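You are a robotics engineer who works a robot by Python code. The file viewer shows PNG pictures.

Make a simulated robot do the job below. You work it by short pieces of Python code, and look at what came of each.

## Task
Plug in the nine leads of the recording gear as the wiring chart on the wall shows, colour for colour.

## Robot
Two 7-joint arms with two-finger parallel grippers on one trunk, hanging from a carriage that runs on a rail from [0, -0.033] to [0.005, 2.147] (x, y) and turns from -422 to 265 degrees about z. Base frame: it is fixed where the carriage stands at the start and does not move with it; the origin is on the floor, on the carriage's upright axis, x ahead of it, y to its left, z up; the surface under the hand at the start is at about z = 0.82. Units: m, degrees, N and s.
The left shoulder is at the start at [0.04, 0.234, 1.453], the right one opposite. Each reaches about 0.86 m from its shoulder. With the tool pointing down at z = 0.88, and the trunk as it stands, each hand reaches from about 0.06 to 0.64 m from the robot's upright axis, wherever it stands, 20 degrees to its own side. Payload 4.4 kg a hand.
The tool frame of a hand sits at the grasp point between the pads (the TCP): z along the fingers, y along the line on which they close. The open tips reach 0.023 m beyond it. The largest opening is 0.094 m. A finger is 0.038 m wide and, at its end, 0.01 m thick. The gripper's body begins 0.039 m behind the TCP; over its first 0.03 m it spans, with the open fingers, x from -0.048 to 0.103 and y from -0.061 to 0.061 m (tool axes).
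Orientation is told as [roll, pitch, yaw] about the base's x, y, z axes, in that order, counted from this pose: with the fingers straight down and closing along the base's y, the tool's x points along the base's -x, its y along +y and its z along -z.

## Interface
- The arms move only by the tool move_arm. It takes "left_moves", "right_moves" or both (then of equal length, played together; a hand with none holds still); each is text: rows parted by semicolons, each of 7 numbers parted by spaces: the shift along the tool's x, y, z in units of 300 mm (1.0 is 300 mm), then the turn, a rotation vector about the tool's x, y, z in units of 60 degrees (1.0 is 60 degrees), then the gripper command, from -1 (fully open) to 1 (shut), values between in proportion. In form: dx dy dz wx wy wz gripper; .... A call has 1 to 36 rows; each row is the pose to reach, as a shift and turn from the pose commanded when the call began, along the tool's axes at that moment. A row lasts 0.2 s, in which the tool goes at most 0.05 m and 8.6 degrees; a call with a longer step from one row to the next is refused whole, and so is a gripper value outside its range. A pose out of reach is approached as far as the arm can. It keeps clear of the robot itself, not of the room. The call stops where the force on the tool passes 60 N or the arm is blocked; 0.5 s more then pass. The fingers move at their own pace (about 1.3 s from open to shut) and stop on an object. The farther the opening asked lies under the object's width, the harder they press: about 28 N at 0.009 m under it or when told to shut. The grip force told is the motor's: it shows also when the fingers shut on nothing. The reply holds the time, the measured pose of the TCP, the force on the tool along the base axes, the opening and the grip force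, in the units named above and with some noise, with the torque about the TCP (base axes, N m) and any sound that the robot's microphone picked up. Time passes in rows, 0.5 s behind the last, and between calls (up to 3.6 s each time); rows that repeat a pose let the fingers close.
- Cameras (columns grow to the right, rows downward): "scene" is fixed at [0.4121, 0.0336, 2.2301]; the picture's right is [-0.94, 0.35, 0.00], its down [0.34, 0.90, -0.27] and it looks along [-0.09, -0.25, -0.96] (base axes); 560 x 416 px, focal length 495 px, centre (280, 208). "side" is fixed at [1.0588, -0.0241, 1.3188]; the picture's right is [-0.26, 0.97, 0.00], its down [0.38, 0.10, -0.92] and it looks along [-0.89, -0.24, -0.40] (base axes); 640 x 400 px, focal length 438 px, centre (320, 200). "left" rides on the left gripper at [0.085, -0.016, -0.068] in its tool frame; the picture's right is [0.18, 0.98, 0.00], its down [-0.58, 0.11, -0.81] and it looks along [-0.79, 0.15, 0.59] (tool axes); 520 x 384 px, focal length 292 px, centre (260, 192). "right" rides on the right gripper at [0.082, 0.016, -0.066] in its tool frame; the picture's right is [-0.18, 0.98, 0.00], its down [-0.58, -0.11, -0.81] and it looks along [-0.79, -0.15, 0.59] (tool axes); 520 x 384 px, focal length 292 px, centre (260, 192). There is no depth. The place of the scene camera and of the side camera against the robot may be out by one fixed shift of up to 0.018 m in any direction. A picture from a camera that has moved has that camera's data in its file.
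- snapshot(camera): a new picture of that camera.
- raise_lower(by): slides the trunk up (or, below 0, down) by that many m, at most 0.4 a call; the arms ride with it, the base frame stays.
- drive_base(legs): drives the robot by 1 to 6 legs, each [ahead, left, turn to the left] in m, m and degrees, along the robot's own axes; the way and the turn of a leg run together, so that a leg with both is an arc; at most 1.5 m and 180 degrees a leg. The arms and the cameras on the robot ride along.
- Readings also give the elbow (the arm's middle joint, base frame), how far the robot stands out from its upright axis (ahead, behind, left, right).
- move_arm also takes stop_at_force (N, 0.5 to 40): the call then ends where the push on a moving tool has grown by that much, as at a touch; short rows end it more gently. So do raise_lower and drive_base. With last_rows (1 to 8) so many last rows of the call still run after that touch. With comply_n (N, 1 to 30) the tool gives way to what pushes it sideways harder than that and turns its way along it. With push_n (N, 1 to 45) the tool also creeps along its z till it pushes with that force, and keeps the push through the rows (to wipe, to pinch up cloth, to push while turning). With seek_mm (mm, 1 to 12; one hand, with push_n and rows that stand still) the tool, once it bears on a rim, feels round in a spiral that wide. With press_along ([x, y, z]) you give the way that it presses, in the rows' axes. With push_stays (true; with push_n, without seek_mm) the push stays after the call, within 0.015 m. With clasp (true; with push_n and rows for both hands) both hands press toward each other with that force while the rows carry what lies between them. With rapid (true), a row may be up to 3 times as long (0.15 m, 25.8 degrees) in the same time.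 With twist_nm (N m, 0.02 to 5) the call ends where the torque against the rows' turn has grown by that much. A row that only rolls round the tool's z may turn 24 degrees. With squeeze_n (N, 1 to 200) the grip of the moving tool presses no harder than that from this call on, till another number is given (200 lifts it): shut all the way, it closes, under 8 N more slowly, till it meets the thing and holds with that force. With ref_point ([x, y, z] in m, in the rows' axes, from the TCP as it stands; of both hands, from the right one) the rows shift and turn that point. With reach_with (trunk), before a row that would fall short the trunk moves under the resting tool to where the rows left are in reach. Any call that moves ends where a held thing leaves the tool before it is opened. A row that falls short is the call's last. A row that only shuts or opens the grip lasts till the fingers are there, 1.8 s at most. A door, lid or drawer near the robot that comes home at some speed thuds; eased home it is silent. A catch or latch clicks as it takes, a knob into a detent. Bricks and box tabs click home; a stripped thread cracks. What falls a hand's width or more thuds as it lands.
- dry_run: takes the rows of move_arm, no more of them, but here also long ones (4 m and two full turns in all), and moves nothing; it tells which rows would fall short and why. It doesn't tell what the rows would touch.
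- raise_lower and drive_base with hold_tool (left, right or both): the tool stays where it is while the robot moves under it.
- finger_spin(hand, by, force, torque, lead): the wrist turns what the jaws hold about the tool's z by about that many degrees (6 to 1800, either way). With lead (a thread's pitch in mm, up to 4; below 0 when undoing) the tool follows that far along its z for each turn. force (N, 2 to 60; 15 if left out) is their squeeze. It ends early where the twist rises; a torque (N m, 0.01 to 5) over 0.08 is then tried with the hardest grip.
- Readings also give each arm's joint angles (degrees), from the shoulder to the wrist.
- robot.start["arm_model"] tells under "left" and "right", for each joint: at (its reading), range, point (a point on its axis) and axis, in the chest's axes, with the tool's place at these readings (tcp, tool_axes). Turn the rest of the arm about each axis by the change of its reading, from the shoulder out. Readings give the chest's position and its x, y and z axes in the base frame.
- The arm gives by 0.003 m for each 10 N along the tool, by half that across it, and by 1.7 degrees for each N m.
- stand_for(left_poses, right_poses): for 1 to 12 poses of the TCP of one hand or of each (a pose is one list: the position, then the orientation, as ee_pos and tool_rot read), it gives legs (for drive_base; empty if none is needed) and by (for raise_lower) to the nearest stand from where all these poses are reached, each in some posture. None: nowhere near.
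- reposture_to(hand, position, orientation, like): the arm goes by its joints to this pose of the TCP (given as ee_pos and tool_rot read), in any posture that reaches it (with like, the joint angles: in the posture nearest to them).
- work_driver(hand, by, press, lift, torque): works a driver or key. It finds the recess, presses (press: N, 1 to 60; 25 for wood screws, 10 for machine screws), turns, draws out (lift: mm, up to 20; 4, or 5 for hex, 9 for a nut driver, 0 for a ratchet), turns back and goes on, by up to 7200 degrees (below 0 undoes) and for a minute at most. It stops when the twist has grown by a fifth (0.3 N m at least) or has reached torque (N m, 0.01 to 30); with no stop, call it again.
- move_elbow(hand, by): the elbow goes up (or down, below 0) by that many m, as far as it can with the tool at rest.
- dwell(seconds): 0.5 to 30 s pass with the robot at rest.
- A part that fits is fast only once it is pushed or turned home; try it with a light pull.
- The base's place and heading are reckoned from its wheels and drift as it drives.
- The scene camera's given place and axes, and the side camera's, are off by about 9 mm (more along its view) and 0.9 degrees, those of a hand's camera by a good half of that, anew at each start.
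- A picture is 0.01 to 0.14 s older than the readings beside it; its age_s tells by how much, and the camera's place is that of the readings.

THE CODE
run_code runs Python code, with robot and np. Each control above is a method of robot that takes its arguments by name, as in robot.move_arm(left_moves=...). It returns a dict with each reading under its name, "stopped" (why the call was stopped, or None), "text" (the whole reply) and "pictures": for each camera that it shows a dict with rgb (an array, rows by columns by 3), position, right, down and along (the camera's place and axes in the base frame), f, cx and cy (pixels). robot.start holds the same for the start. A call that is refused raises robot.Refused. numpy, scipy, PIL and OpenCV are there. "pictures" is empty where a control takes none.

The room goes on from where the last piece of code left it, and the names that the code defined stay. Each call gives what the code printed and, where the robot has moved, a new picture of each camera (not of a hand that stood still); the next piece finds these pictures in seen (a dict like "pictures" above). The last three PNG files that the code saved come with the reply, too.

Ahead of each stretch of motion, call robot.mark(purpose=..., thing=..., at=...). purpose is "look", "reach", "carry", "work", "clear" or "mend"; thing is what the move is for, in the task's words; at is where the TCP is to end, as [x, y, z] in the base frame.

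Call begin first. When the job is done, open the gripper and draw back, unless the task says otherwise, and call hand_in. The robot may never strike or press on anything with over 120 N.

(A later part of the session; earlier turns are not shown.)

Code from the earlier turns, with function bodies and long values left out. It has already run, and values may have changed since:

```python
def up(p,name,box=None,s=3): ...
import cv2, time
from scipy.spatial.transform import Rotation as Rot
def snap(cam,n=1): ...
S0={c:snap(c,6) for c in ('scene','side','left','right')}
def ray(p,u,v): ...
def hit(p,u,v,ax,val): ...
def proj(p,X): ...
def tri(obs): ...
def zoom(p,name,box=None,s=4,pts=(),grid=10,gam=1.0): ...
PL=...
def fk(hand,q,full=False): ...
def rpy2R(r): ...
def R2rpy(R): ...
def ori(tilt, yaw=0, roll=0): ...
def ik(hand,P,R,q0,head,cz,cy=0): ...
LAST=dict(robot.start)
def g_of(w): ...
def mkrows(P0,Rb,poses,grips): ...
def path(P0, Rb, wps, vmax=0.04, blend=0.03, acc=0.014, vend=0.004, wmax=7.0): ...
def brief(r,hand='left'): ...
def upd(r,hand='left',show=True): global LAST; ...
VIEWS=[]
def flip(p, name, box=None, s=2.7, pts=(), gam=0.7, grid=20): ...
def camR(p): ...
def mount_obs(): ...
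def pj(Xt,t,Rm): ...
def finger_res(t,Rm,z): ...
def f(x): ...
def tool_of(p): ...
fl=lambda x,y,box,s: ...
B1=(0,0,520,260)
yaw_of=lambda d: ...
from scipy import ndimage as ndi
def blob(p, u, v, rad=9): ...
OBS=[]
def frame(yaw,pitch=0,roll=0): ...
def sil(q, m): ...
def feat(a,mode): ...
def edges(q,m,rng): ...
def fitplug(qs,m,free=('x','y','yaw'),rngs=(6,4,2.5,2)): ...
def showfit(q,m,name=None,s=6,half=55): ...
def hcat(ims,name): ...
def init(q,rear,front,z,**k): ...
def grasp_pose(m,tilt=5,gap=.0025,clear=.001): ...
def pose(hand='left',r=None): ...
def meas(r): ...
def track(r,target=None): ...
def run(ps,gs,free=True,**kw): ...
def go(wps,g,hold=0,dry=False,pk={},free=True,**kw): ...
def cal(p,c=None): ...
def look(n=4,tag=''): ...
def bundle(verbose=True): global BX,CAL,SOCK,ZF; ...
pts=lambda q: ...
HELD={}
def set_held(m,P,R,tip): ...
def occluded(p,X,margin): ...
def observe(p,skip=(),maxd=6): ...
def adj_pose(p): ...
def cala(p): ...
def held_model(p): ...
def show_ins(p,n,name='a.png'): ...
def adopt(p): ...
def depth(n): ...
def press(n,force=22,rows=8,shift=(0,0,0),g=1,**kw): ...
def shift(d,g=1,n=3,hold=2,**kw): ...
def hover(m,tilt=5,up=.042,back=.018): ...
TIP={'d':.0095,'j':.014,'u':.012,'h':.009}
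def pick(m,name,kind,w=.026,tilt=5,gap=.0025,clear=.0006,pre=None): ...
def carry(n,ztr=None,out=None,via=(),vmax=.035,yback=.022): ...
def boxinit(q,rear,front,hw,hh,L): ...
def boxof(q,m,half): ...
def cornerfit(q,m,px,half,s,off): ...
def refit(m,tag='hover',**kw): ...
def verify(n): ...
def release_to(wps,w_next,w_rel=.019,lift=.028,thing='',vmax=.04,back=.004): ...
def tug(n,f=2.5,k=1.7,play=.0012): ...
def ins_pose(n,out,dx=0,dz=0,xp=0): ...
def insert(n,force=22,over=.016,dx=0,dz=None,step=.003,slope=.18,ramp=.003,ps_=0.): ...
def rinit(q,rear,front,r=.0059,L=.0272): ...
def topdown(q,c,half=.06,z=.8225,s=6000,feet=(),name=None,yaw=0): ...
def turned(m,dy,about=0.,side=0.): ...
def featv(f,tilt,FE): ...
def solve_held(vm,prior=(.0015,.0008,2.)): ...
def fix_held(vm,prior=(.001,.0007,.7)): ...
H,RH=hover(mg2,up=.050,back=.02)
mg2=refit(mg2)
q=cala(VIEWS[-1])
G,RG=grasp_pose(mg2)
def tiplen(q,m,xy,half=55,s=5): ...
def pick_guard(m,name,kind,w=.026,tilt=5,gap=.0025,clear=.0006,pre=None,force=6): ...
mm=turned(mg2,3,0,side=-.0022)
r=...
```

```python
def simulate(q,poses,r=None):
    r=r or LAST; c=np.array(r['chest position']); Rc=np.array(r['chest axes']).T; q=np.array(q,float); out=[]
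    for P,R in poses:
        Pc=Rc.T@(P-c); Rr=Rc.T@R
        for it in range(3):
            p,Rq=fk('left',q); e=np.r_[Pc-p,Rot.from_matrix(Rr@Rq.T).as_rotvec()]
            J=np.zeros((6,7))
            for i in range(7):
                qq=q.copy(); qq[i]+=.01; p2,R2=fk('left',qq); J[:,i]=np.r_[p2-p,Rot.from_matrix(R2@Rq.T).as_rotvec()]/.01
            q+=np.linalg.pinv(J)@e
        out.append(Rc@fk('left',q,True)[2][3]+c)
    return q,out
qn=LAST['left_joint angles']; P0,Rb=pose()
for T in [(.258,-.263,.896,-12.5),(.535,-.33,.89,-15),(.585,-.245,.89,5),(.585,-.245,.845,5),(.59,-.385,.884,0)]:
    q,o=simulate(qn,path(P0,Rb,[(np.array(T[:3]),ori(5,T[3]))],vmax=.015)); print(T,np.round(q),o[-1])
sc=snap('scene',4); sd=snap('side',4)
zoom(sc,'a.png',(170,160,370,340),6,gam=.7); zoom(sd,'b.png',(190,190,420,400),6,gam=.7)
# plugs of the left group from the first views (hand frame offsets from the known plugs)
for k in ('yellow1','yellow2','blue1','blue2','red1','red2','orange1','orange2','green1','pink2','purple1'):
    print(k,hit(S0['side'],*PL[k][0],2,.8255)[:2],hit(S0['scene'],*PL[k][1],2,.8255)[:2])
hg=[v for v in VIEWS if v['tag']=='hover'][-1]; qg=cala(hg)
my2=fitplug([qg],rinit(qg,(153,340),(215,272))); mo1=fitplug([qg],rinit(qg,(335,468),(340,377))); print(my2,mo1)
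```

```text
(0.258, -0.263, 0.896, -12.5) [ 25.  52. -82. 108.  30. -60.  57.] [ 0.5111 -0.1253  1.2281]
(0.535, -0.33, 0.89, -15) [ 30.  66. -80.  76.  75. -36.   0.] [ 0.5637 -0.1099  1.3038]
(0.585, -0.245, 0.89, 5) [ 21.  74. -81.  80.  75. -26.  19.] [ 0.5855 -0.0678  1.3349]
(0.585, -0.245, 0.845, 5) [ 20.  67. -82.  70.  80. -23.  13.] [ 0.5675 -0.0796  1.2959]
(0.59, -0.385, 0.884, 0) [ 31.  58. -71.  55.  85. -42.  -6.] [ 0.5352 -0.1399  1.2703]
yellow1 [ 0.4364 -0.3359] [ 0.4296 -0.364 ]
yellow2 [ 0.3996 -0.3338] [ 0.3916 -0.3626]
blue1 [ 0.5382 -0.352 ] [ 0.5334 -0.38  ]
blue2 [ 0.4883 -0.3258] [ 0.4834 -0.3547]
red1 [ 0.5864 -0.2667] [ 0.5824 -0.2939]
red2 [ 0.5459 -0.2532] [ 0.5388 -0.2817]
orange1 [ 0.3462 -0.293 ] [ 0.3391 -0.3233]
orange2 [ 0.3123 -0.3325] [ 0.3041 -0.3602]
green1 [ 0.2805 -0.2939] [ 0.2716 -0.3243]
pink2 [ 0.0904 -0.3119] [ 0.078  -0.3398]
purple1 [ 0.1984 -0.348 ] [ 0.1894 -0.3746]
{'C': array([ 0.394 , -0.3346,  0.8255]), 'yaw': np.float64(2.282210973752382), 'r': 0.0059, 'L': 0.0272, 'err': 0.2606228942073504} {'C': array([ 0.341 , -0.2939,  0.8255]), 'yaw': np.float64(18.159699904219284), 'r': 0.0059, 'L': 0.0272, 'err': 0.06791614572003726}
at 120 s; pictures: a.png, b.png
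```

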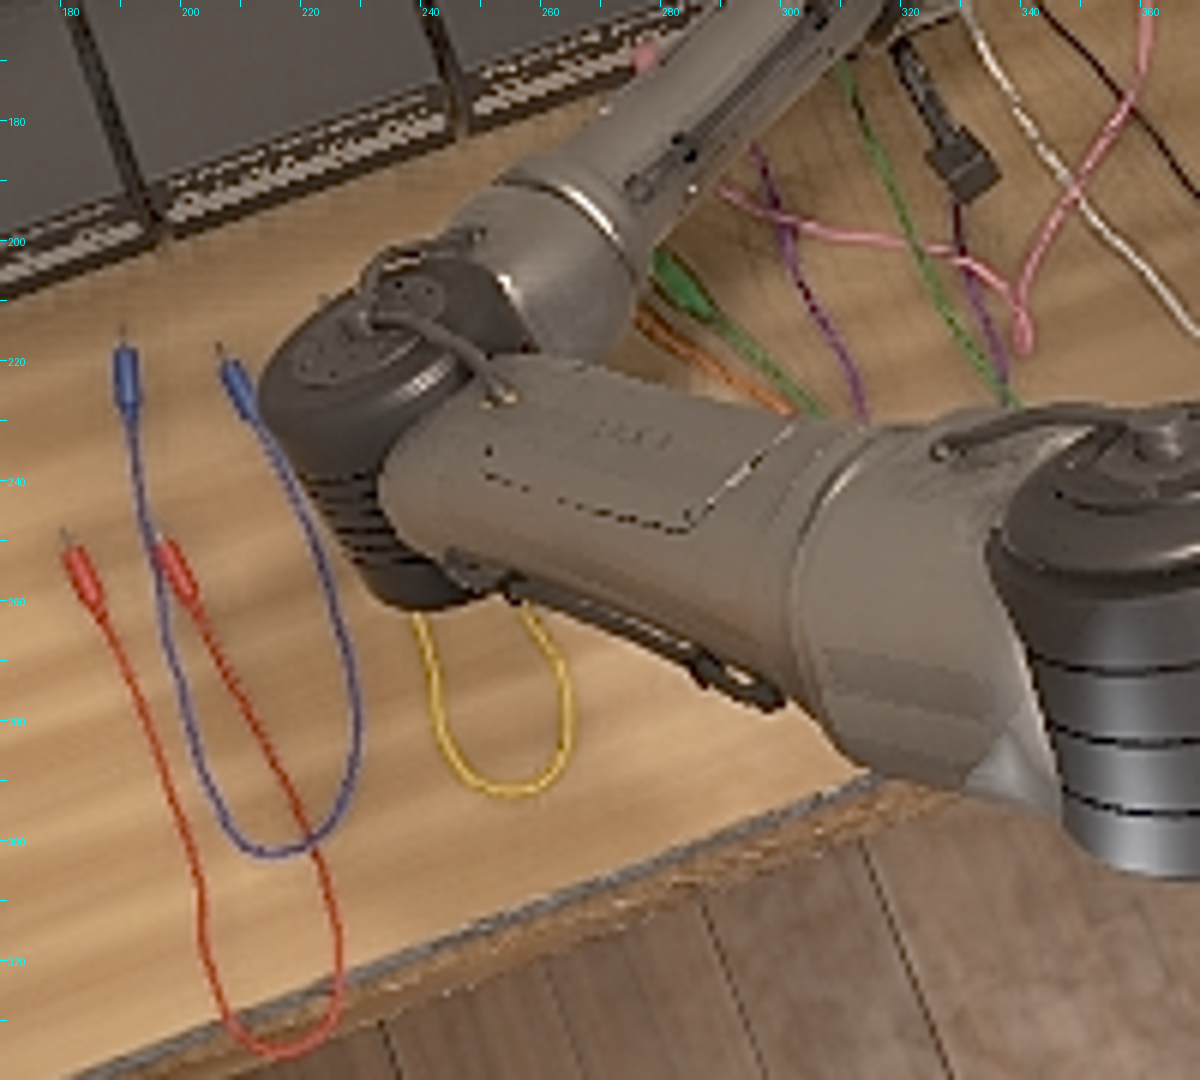

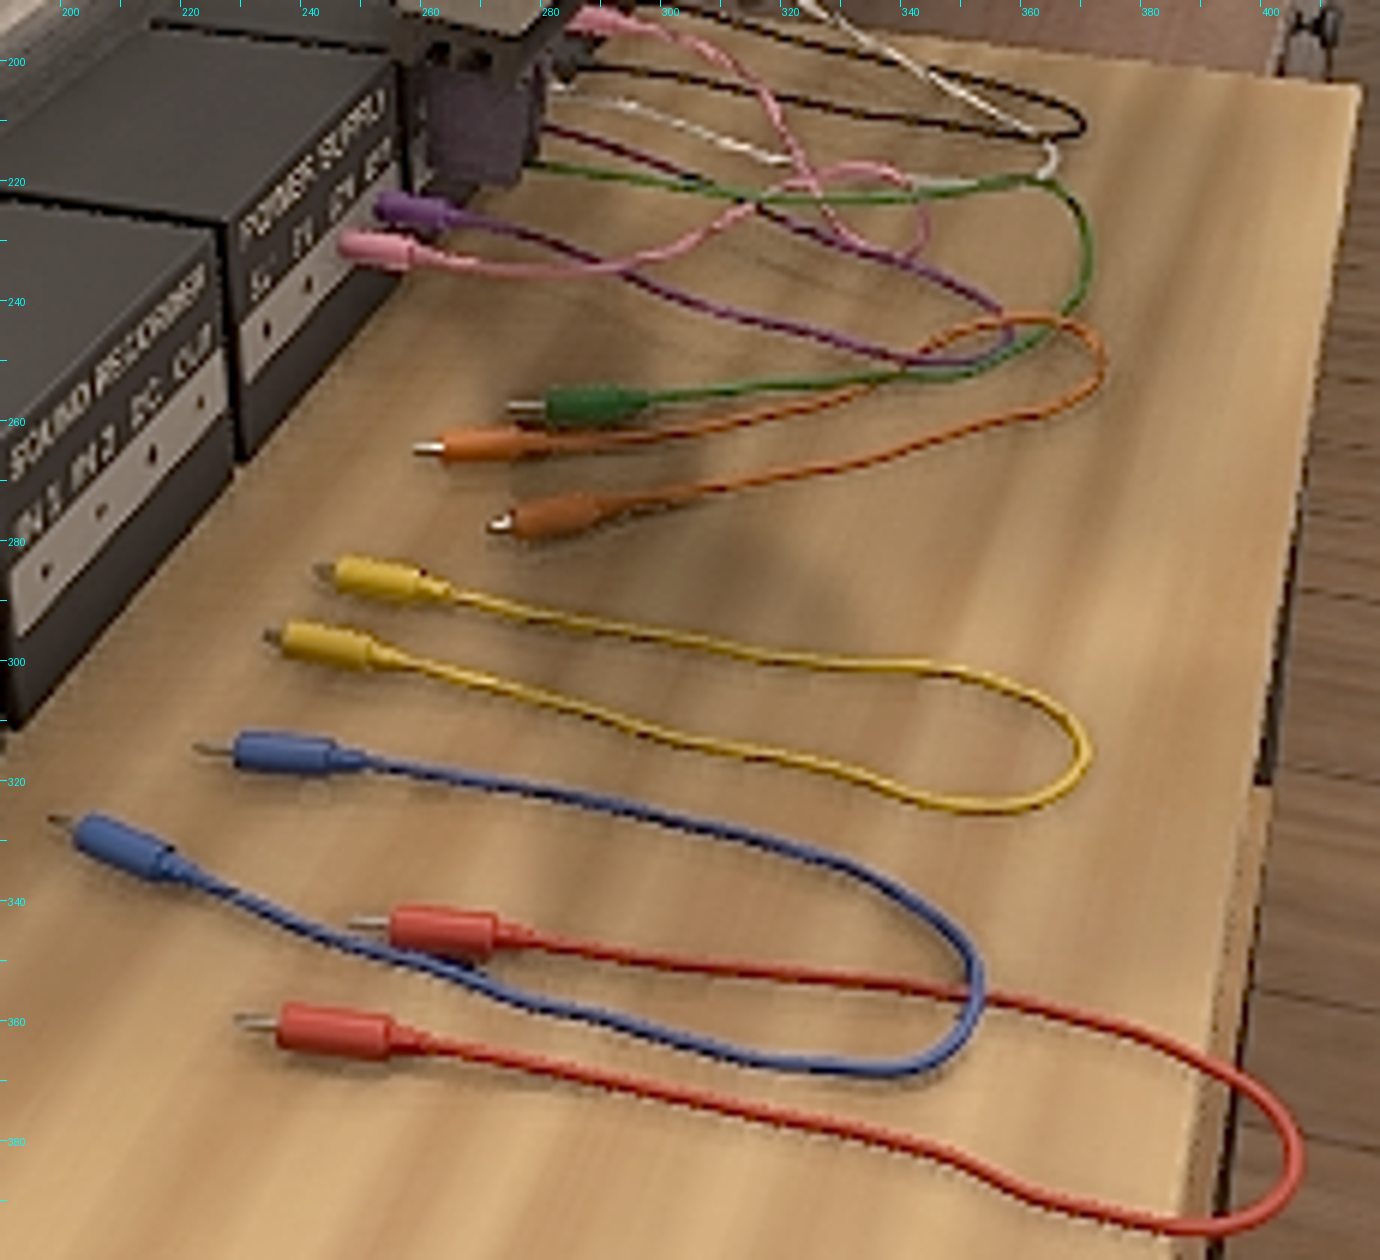

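```python
def sinit(p,rear,front,box,s):
    a,b=[hit(p,box[0]+x/s,box[1]+y/s,2,.8255)+[-.005,-.0007,0] for x,y in (rear,front)]
    return dict(C=(a+b)/2,yaw=yaw_of(b-a),r=.0059,L=.0272)
SB=(190,190)
mbl1=sinit(sd,(165,861),(82,829),SB,6); mbl2=sinit(sd,(333,754),(236,749),SB,6); print(mbl1,mbl2)
H,RH=hover(mbl1,up=.044,back=.02); print(H)
r=release_to([(np.array([.24,-.335,.92]),ori(5,-4)),(np.r_[H[0]-.06,H[1],.91],RH),(H,RH)],.024,w_rel=.019,thing='blue lead, first plug',back=.008,lift=.032,vmax=.045)
mbl1=refit(mbl1,rngs=(9,6,4,2.5,2))
```

```text
{'C': array([ 0.5321, -0.3532,  0.8255]), 'yaw': np.float64(-12.078757003604819), 'r': 0.0059, 'L': 0.0272} {'C': array([ 0.4828, -0.327 ,  0.8255]), 'yaw': np.float64(10.299428387317274), 'r': 0.0059, 'L': 0.0272}
[ 0.5383 -0.3241  0.8894]
t 121.1 pos [0.1611, -0.3835, 0.8821] rot [-0.2, -6.7, -89.8] F [-0.1, -0.5, -0.9] M [-0.04, -0.03, 0.02] w 0.0185 0.2 el [0.4076, -0.1966, 1.1785] stop None
    {'left_mean force': [-0.91, -0.97, 0.83], 'right_mean force': [0.05, 0.24, 0.05], "left joints allow a turn about the tool's z of": [280.0, -170.0]}
t 124.2 pos [0.5393, -0.3256, 0.8916] rot [0.0, -5.0, -102.1] F [-0.2, 0.4, 0.3] M [-0.02, -0.02, -0.01] w 0.0236 0.0 el [0.5653, -0.1068, 1.3062] stop None
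    {"left joints allow a turn about the tool's z of": [180.0, -170.0]}
   track err mm [ 0.8 -1.6  2.4]
[('mcDC', [-1.3, -0.1], np.float64(1.03))]
plug [ 0.5358 -0.352   0.8255] -12.5 moved [3.7 1.3 0. ] err 0.26
at 124 s; pictures: scene, left, side, a.png, b.png
```

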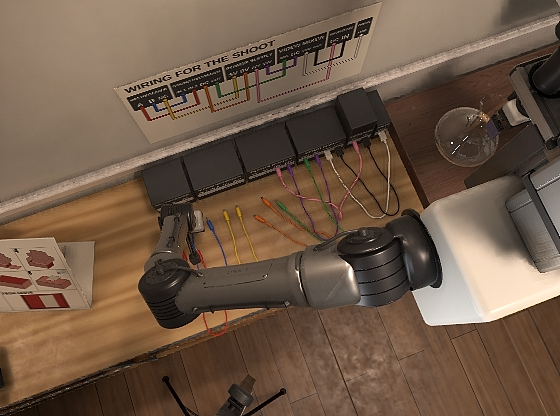

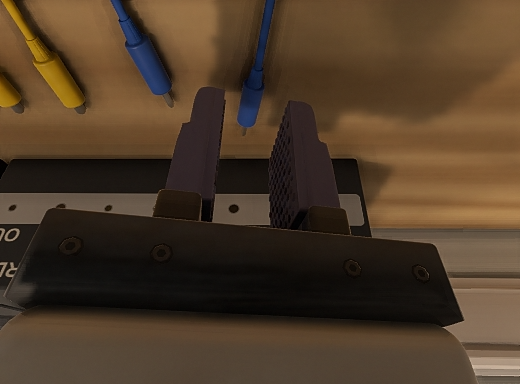

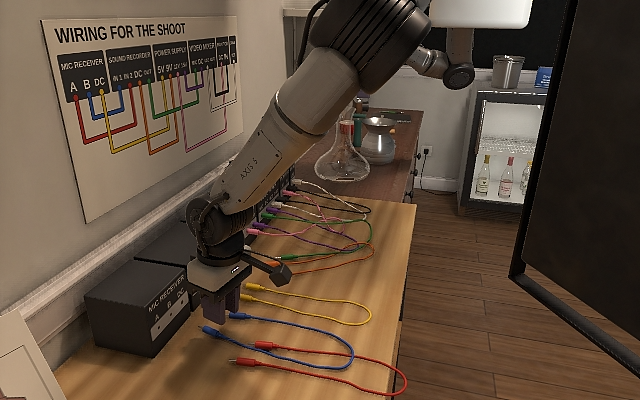

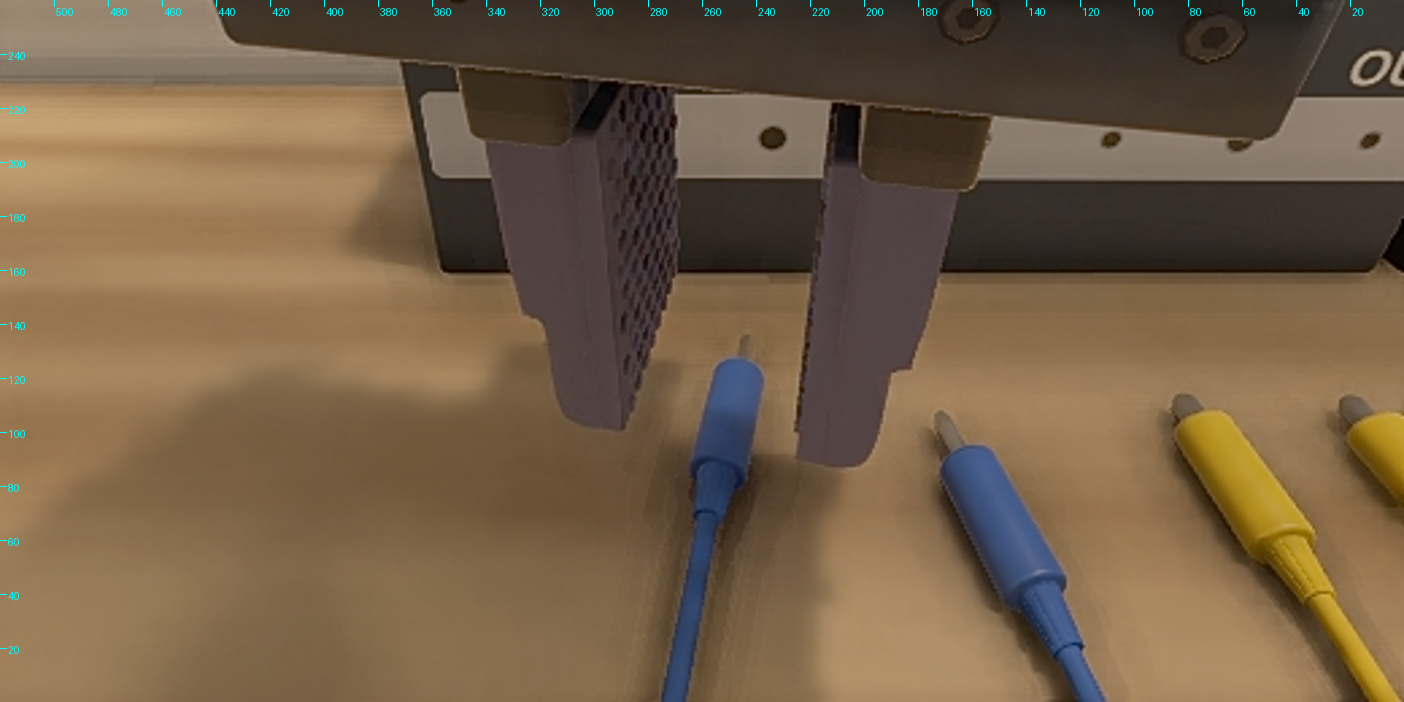

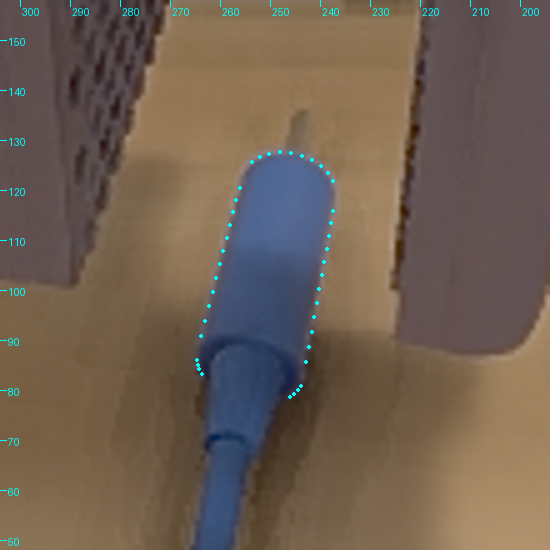

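```python
p=VIEWS[-1]
for n,xy in dict(IN2=(1111,140),rOUT=(1370,141)).items():
    b=blob(p,*fl(*xy,B1,2.7),rad=6); print(n,b,proj(cala(p),SOCK[n]))
    if b: OBS.append((p,n,*b[0]))
bundle(); adopt(p); q=cala(p); print(p['adj'][:3]*1000)
mbl1=fitplug([q],mbl1); mbl2=fitplug([q],rinit(q,(1036,592),(966,468))); my1=fitplug([q],rinit(q,(1284,548),(1203,432))); print(mbl1,mbl2,my1,sep='\n')
r=pick(mbl1,'blue','j',w=.024,clear=.0008)
assert r['left_grip_width']>.009
p=carry('B')
```

```text
IN2 (array([108.4579, 208.1968]), 33.791666666666664) [108.9874 208.2275]
rOUT (array([ 12.5529, 207.8548]), 31.555555555555557) [ 13.0846 207.7699]
CAL [ 0.0004  0.0034 -0.0055] [ 0.0523 -0.2693 -0.2442] sp,y,sl,z,zs [ 0.034  -0.4097 -0.0004  0.864  -0.0004] sd [0.0001 0.0008 0.0015 0.0008 0.0009] ux [ 0.5912  0.4703  0.3154  0.1602  0.0051 -0.0822] cost 34.96513289965927 391
[ 0.0767 -0.0412  0.0295]
{'C': array([ 0.5359, -0.352 ,  0.8255]), 'yaw': np.float64(-12.539846208228289), 'r': 0.0059, 'L': 0.0272, 'err': 0.2662130972602154}
{'C': array([ 0.4862, -0.327 ,  0.8255]), 'yaw': np.float64(7.272833408558473), 'r': 0.0059, 'L': 0.0272, 'err': 0.11748084654673861}
{'C': array([ 0.4341, -0.336 ,  0.8255]), 'yaw': np.float64(1.9917927937845583), 'r': 0.0059, 'L': 0.0272, 'err': 0.34466487738210594}
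t 126.6 pos [0.5381, -0.3432, 0.8444] rot [0.0, -4.8, -102.7] F [-0.8, 0.6, 2.8] M [0.06, -0.01, 0.01] w 0.0106 27.6 el [0.5342, -0.1268, 1.2643] stop None
    {'left_mean force': [-0.23, 0.77, 2.59], 'right_mean force': [-0.07, 0.38, 0.14], "left joints allow a turn about the tool's z of": [160.0, -180.0]}
   track err mm [-0.7 -0.3 -0.9]
held front [-0.0216  0.      0.0216] tilt 5.0
t 128.1 pos [0.5561, -0.3665, 0.884] rot [0.2, -5.0, -90.1] F [0.2, 0.4, 0.5] M [0.0, 0.0, 0.03] w 0.0106 28.0 el [0.5474, -0.1289, 1.2828] stop None
    {"left joints allow a turn about the tool's z of": [180.0, -170.0]}
   track err mm [-0.8  0.1 -0.3]
[('IN1', [1.6, 0.8], np.float64(1.04))]
CAL [ 0.0005  0.0034 -0.0056] [ 0.0538 -0.2695 -0.2281] sp,y,sl,z,zs [ 0.034  -0.4097 -0.0009  0.8641 -0.0005] sd [0.0001 0.0008 0.0014 0.0008 0.0008] ux [ 0.5914  0.4705  0.3154  0.1602  0.0051 -0.0822] cost 35.467384530643606 399
adj [-0.3  0.2 -0.1]
tip-socket mm [-0.8  6.4  0.2]
at 128 s; pictures: scene, left, side, a.png
```

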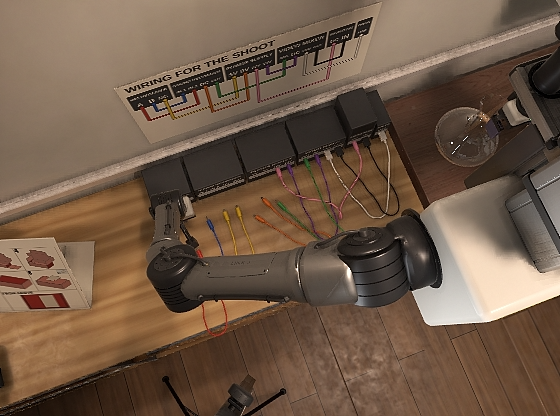

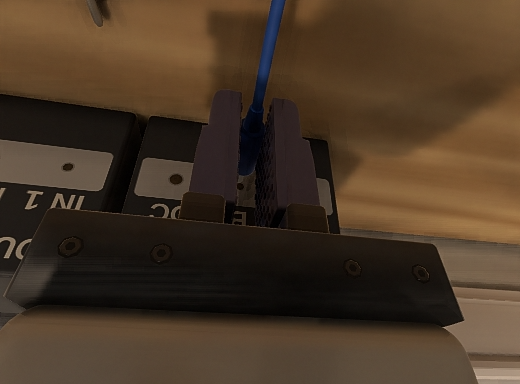

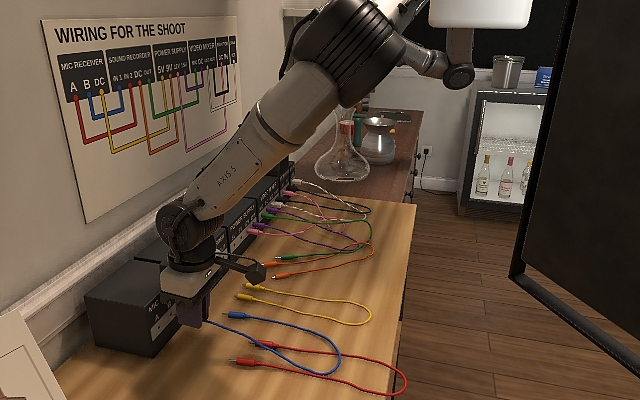

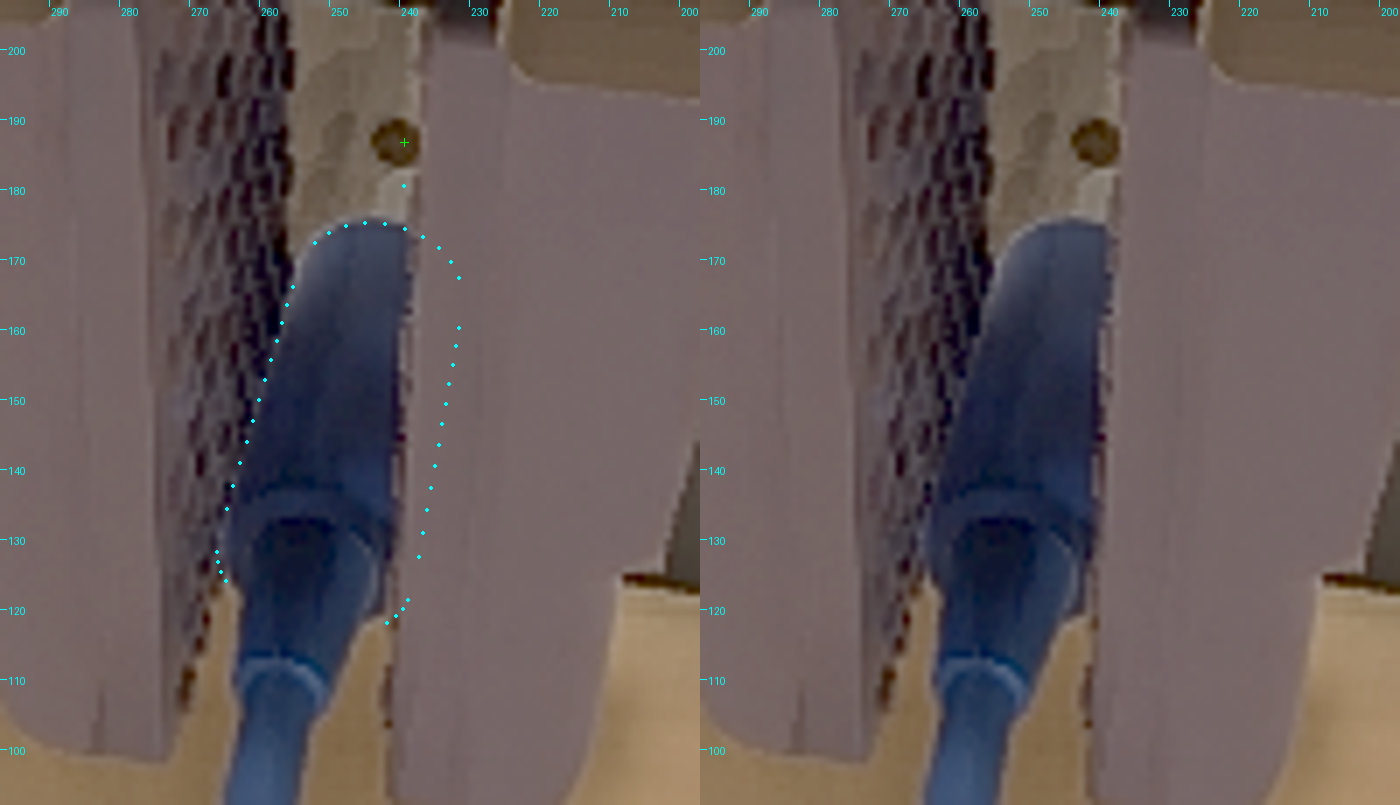

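```python
b=blob(p,176,179,10); print(b,proj(cala(p),SOCK['mcDC']))
if b: OBS.append((p,'mcDC',*b[0]))
OBS.append((p,'B',240.3,186.7)); bundle(False); adopt(p)
fix_held([175.7,138.3,112.7]); show_ins(p,'B')
r,e=insert('B',force=19,dz=.0001)
if r.get('heard')=='snap' : r,e=tug('B')
p=verify('B')
```

```text
(array([176.1679, 179.3336]), 110.125) [175.6271 179.3247]
fwd,up,nose-down [0.0008 0.0002 0.178 ] [-0.1  0.5 -0.5  0.8  0.3  0.3] sd [0.0006 0.0005 0.4007]
tip-socket mm [-1.2  5.  -0. ]
t 131.2 pos [0.5577, -0.3869, 0.8842] rot [0.2, -4.3, -90.4] F [-1.2, 9.0, 2.1] M [0.08, 0.05, 0.02] w 0.0106 27.8 el [0.538, -0.1447, 1.2738] stop stopped in row 12 (left hand): the force on the tool changed by as much as was asked; the commanded pose now lies on the row's line, as far along as the tool got
    {"left joints allow a turn about the tool's z of": [170.0, -170.0], 'heard': 'snap', 'stopped in row 12 (left hand)': "the force on the tool changed by as much as was asked; the commanded pose now lies on the row's line, as far along as the tool got"}
   shoulder-socket mm [-0.1 -1.1  0. ]
t 132.3 pos [0.5571, -0.387, 0.8832] rot [-0.2, -5.3, -90.0] F [1.0, -4.5, -1.9] M [-0.05, -0.01, 0.0] w 0.0106 28.5 el [0.5395, -0.1399, 1.2782] stop None
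    {'left_mean force': [0.36, -4.41, -0.65], 'right_mean force': [0.44, -0.09, -0.15], "left joints allow a turn about the tool's z of": [170.0, -170.0]}
   shoulder-socket mm [-0.6 -1.4 -0.2]
tip-socket mm [ -0.3 -14.9  -0.5]
   seated gap mm -0.9
at 132 s; pictures: scene, left, side, a.png
```

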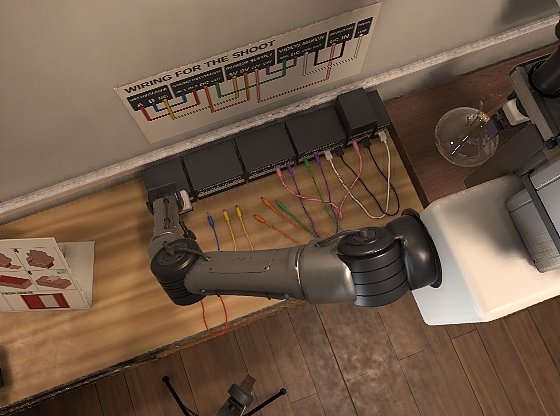

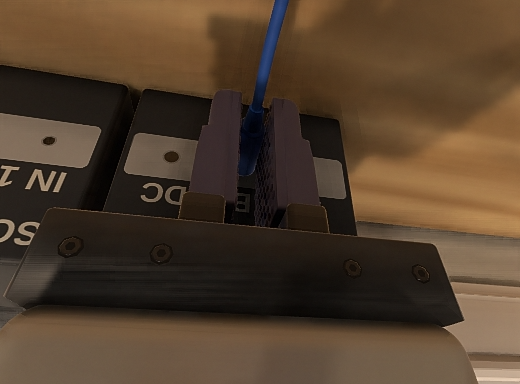

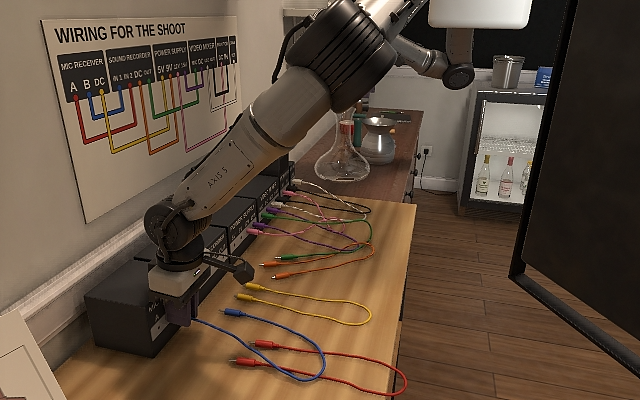

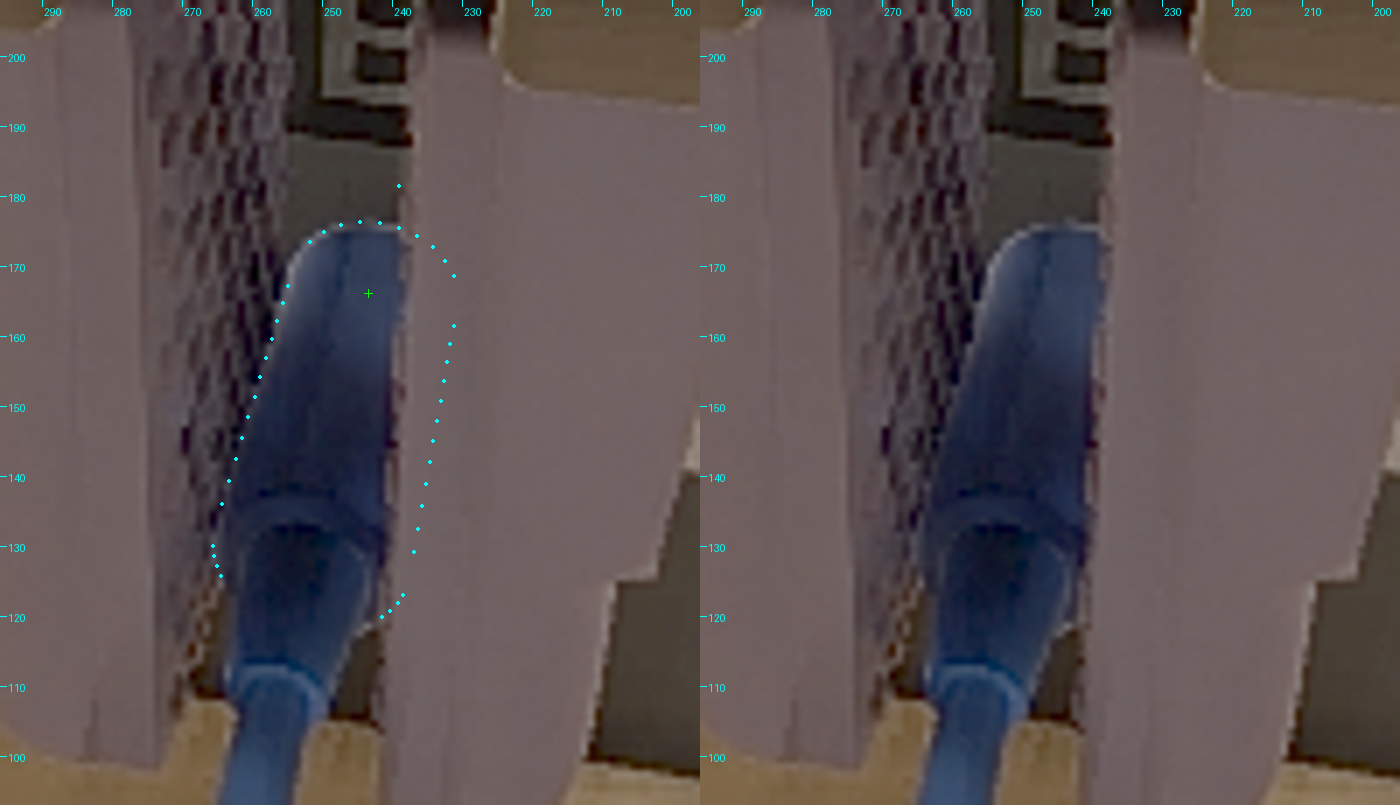

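```python
def colour_plug(sd,col,near,rad=22):
    # body of a plug in the side picture -> rough pose
    a=sd['rgb'].astype(float); hsv=cv2.cvtColor(sd['rgb'],cv2.COLOR_RGB2HSV).astype(int); h,s,v=hsv[...,0],hsv[...,1],hsv[...,2]
    m={'blue':(h>95)&(h<125)&(s>70),'yellow':(h>19)&(h<32)&(s>165),'red':((h<7)|(h>172))&(s>130),'orange':(h>7)&(h<16)&(s>175),'green':(h>40)&(h<85)&(s>70)}[col]
    m=cv2.morphologyEx(cv2.resize(m.astype(np.uint8),None,fx=3,fy=3),cv2.MORPH_OPEN,cv2.getStructuringElement(cv2.MORPH_ELLIPSE,(13,13)))
    L,n=ndi.label(m); best=None
    for i in range(1,n+1):
        yy,xx=np.nonzero(L==i); c=np.array([xx.mean(),yy.mean()])/3; dd=np.linalg.norm(c-near)
        if len(yy)>300 and dd<rad and(best is None or dd<best[0]): best=(dd,np.c_[xx,yy]/3+1/6)
    U=best[1]; c=U.mean(0); ev=np.linalg.eigh(np.cov(U.T))[1][:,1]; ev*=-np.sign(ev[0]); t=(U-c)@ev
    f,b=[hit(sd,*(c+ev*x),2,.8255)+[-.003,-.0007,0] for x in(t.max()-.7,t.max()-15)]
    d=(f-b)/np.linalg.norm(f-b); return dict(C=f-d*.0136,yaw=yaw_of(d),r=.0059,L=.0272)
sd=snap('side',4); mbl2=colour_plug(sd,'blue',(232,313)); print(mbl2)
H,RH=hover(mbl2,up=.044,back=.02); print(H)
r=release_to([(np.r_[H[0]+.025,H[1]-.012,.908],RH),(H,RH)],.024,w_rel=.019,thing='blue lead, second plug',back=.008,lift=.03)
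mbl2=refit(mbl2,rngs=(9,6,4,2.5,2))
```

```text
{'C': array([ 0.4794, -0.3379,  0.8255]), 'yaw': np.float64(-1.3134611010993404), 'r': 0.0059, 'L': 0.0272}
[ 0.48   -0.3081  0.8894]
t 133.6 pos [0.5575, -0.3859, 0.8834] rot [-0.2, -5.4, -90.0] F [0.5, 0.3, -0.4] M [-0.01, -0.01, -0.02] w 0.0188 0.1 el [0.5374, -0.1387, 1.2754] stop None
    {'left_mean force': [0.07, -0.71, -0.28], 'right_mean force': [-0.15, -0.25, -0.04], "left joints allow a turn about the tool's z of": [170.0, -170.0]}
t 135.4 pos [0.4784, -0.3083, 0.8872] rot [-0.1, -5.2, -91.2] F [-0.7, 0.4, -0.3] M [0.02, 0.0, -0.03] w 0.0236 0.0 el [0.5641, -0.1018, 1.2946] stop None
    {"left joints allow a turn about the tool's z of": [240.0, -150.0]}
   track err mm [-1.  -0.1 -2.3]
[]
plug [ 0.4792 -0.3376  0.8255] 2.0 moved [-0.1  0.3  0. ] err 0.18
at 135 s; pictures: scene, left, side, a.png, b.png
```

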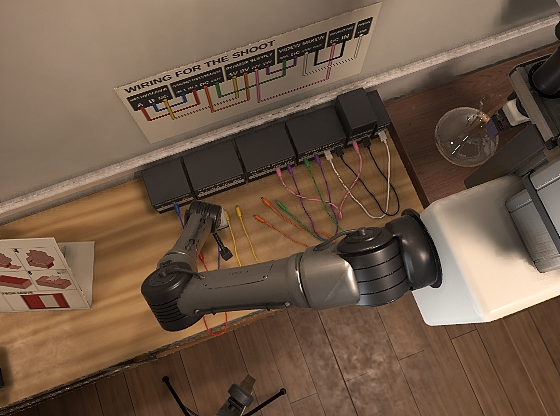

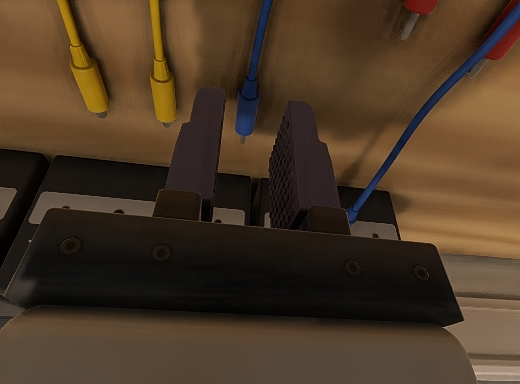

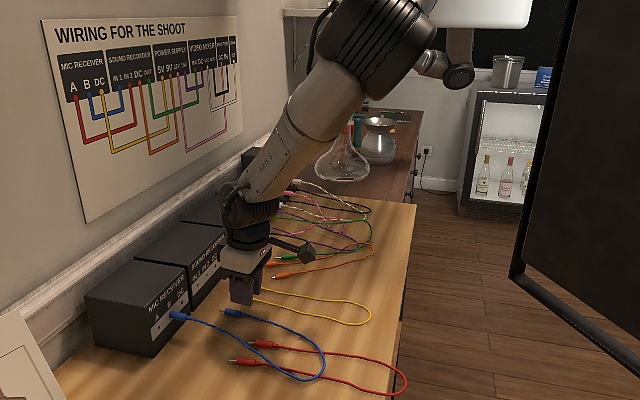

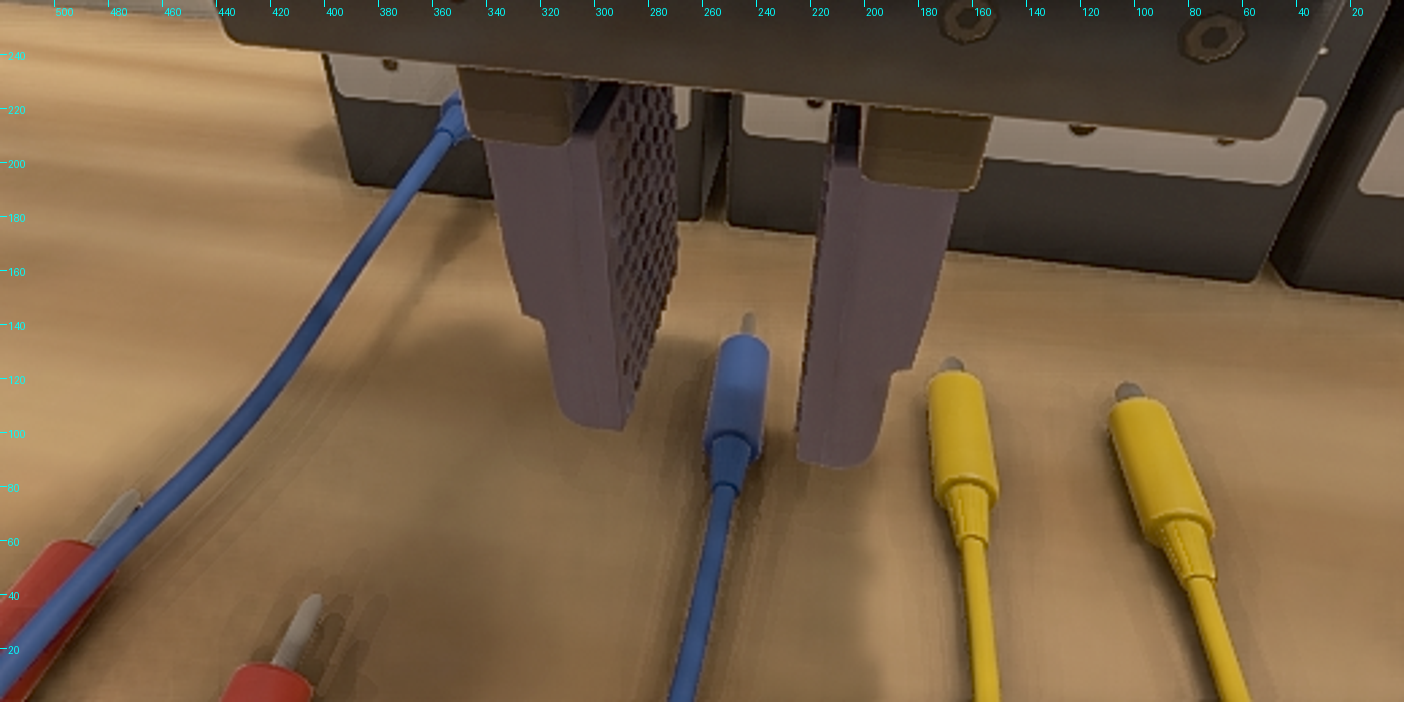

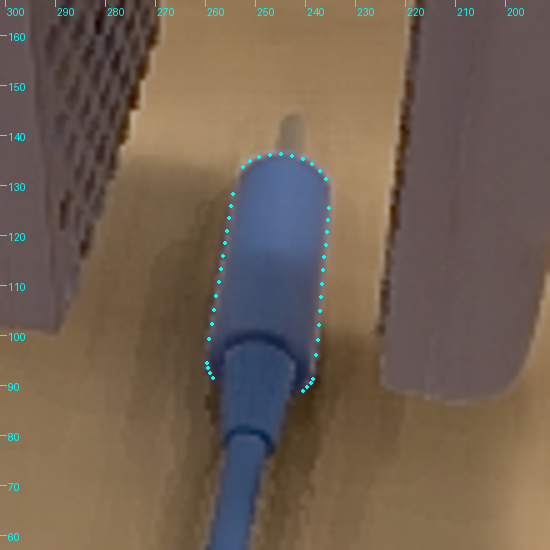

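```python
p=VIEWS[-1]; p['est']=(p['est'][0]+[.0003,0,.0008],p['est'][1])
OBS.append((p,'A',*fl(390.5,64.5,B1,2.7))); print(proj(cal(p),SOCK['A']),OBS[-1][2:]); bundle(False); print(p['adj'][:3]*1000); adopt(p); q=cala(p)
print(fitplug([q],my1)['C']-my1['C'],fitplug([q],my2)['C']-my2['C'])
my1=fitplug([q],my1); my2=fitplug([q],my2); mbl2=fitplug([q],mbl2); print(my1,my2)
r=pick(mbl2,'blue','j',w=.024,clear=.001)
assert r['left_grip_width']>.009
p=carry('IN1')
```

```text
[376.2106 236.3064] (375.3703703703704, 236.11111111111111)
[0.2534 0.1067 0.1051]
[0.     0.0015 0.    ] [0.0022 0.0008 0.    ]
{'C': array([ 0.4341, -0.3345,  0.8255]), 'yaw': np.float64(-1.1705235007684063), 'r': 0.0059, 'L': 0.0272, 'err': 0.20097264640476178} {'C': array([ 0.3962, -0.3338,  0.8255]), 'yaw': np.float64(-1.0770473339485656), 'r': 0.0059, 'L': 0.0272, 'err': 0.2210620312548334}
t 137.7 pos [0.4803, -0.3294, 0.8464] rot [0.3, -4.8, -88.2] F [-0.3, 0.6, 0.5] M [0.04, 0.02, -0.01] w 0.0106 27.6 el [0.5365, -0.1176, 1.2611] stop None
    {'left_mean force': [-0.2, 0.05, -0.06], 'right_mean force': [0.16, 0.12, 0.12], "left joints allow a turn about the tool's z of": [230.0, -280.0]}
   track err mm [0.9 0.  0.8]
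held front [-0.0216  0.      0.0218] tilt 5.000000000000001
t 139.0 pos [0.4708, -0.3657, 0.8847] rot [0.2, -5.0, -90.0] F [-1.2, 0.7, 0.5] M [0.03, 0.0, 0.0] w 0.0106 27.6 el [0.5437, -0.1328, 1.2784] stop None
    {"left joints allow a turn about the tool's z of": [210.0, -150.0]}
   track err mm [0.6 0.8 0. ]
[('A', [-2.5, 0.2], np.float64(1.08)), ('IN2', [-1.4, 0.3], np.float64(1.02)), ('rDC', [-1.4, 0.3], np.float64(1.03)), ('rOUT', [-1.4, 0.2], np.float64(1.07))]
CAL [ 0.0005  0.0034 -0.0055] [ 0.0415 -0.2858 -0.2226] sp,y,sl,z,zs [ 0.034  -0.4097 -0.0014  0.8642 -0.0004] sd [0.     0.0008 0.0012 0.0008 0.0007] ux [ 0.5913  0.4703  0.3154  0.1602  0.0051 -0.0822] cost 39.58764136142648 435
adj [0.6 0.5 0. ]
tip-socket mm [1.  6.9 0.6]
at 139 s; pictures: scene, left, side, a.png
```

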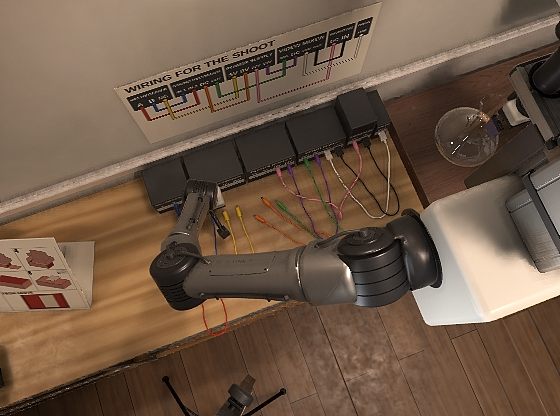

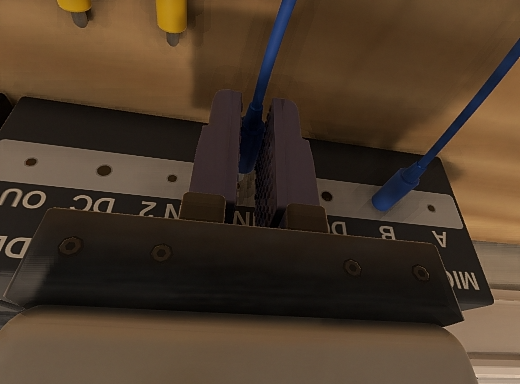

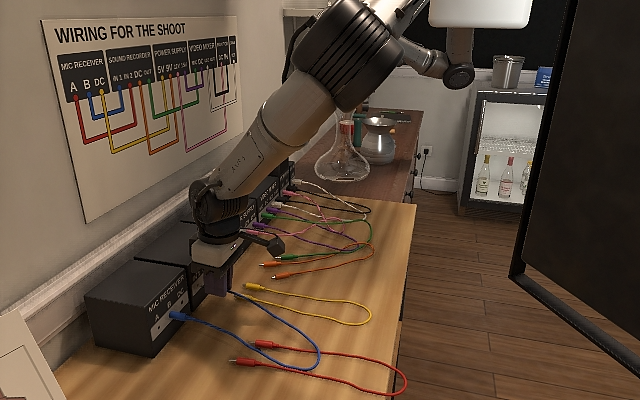

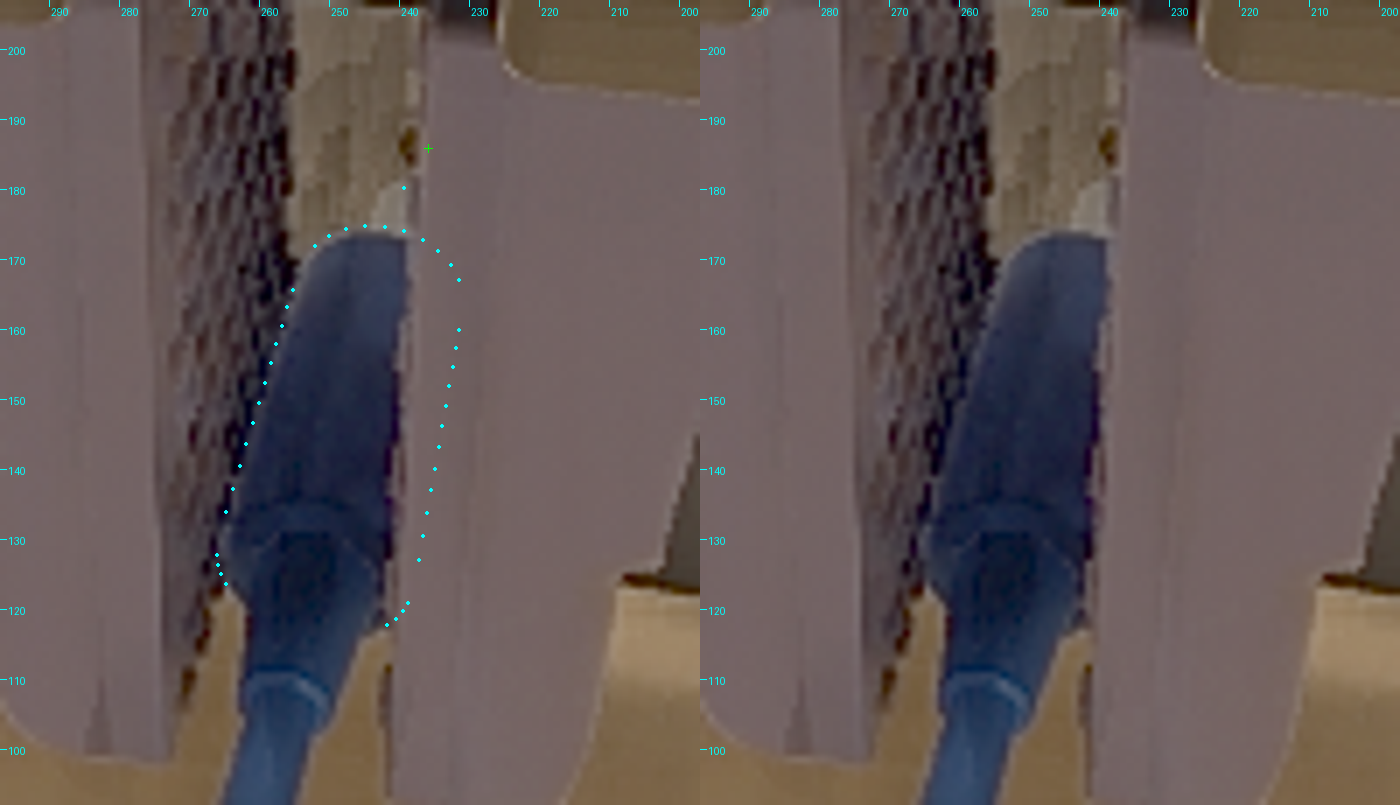

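```python
def finish(n,vm=None,prior=(.001,.0007,.7),force=19,dz=.0001):
    if vm: fix_held(vm,prior)
    r,e=insert(n,force=force,dz=dz)
    ok=r.get('heard')=='snap'
    if ok: r,e=tug(n); ok=r['left_mean force'][1]<-1 and r.get('heard') is None
    verify(n); print('OK' if ok else 'CHECK'); return ok
ok=finish('IN1',[174.0,136.3,110.8])
```

```text
fwd,up,nose-down [ 0.0003 -0.0002  0.3215] [-0.   0.9 -0.8  0.3 -0.3  0.5] sd [0.0006 0.0005 0.4015]
t 141.9 pos [0.4697, -0.3865, 0.8846] rot [-0.1, -4.6, -90.2] F [-0.5, 8.9, 3.9] M [0.09, 0.02, 0.02] w 0.0107 28.1 el [0.5315, -0.1481, 1.2735] stop stopped in row 12 (left hand): the force on the tool changed by as much as was asked; the commanded pose now lies on the row's line, as far along as the tool got
    {"left joints allow a turn about the tool's z of": [200.0, -270.0], 'heard': 'snap', 'stopped in row 12 (left hand)': "the force on the tool changed by as much as was asked; the commanded pose now lies on the row's line, as far along as the tool got"}
   shoulder-socket mm [-0.5 -0.3  0.3]
t 142.9 pos [0.4696, -0.3862, 0.8842] rot [0.1, -5.3, -90.0] F [3.6, -7.0, -3.1] M [-0.02, -0.06, 0.06] w 0.0107 28.2 el [0.5357, -0.143, 1.2729] stop None
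    {'left_mean force': [3.09, -5.78, -2.52], 'right_mean force': [0.0, 0.12, 0.08], "left joints allow a turn about the tool's z of": [200.0, -270.0]}
   shoulder-socket mm [-0.5  0.4  0. ]
tip-socket mm [ -0.1 -13.6   0.5]
   seated gap mm 0.4
OK
at 143 s; pictures: scene, left, side, a.png
```

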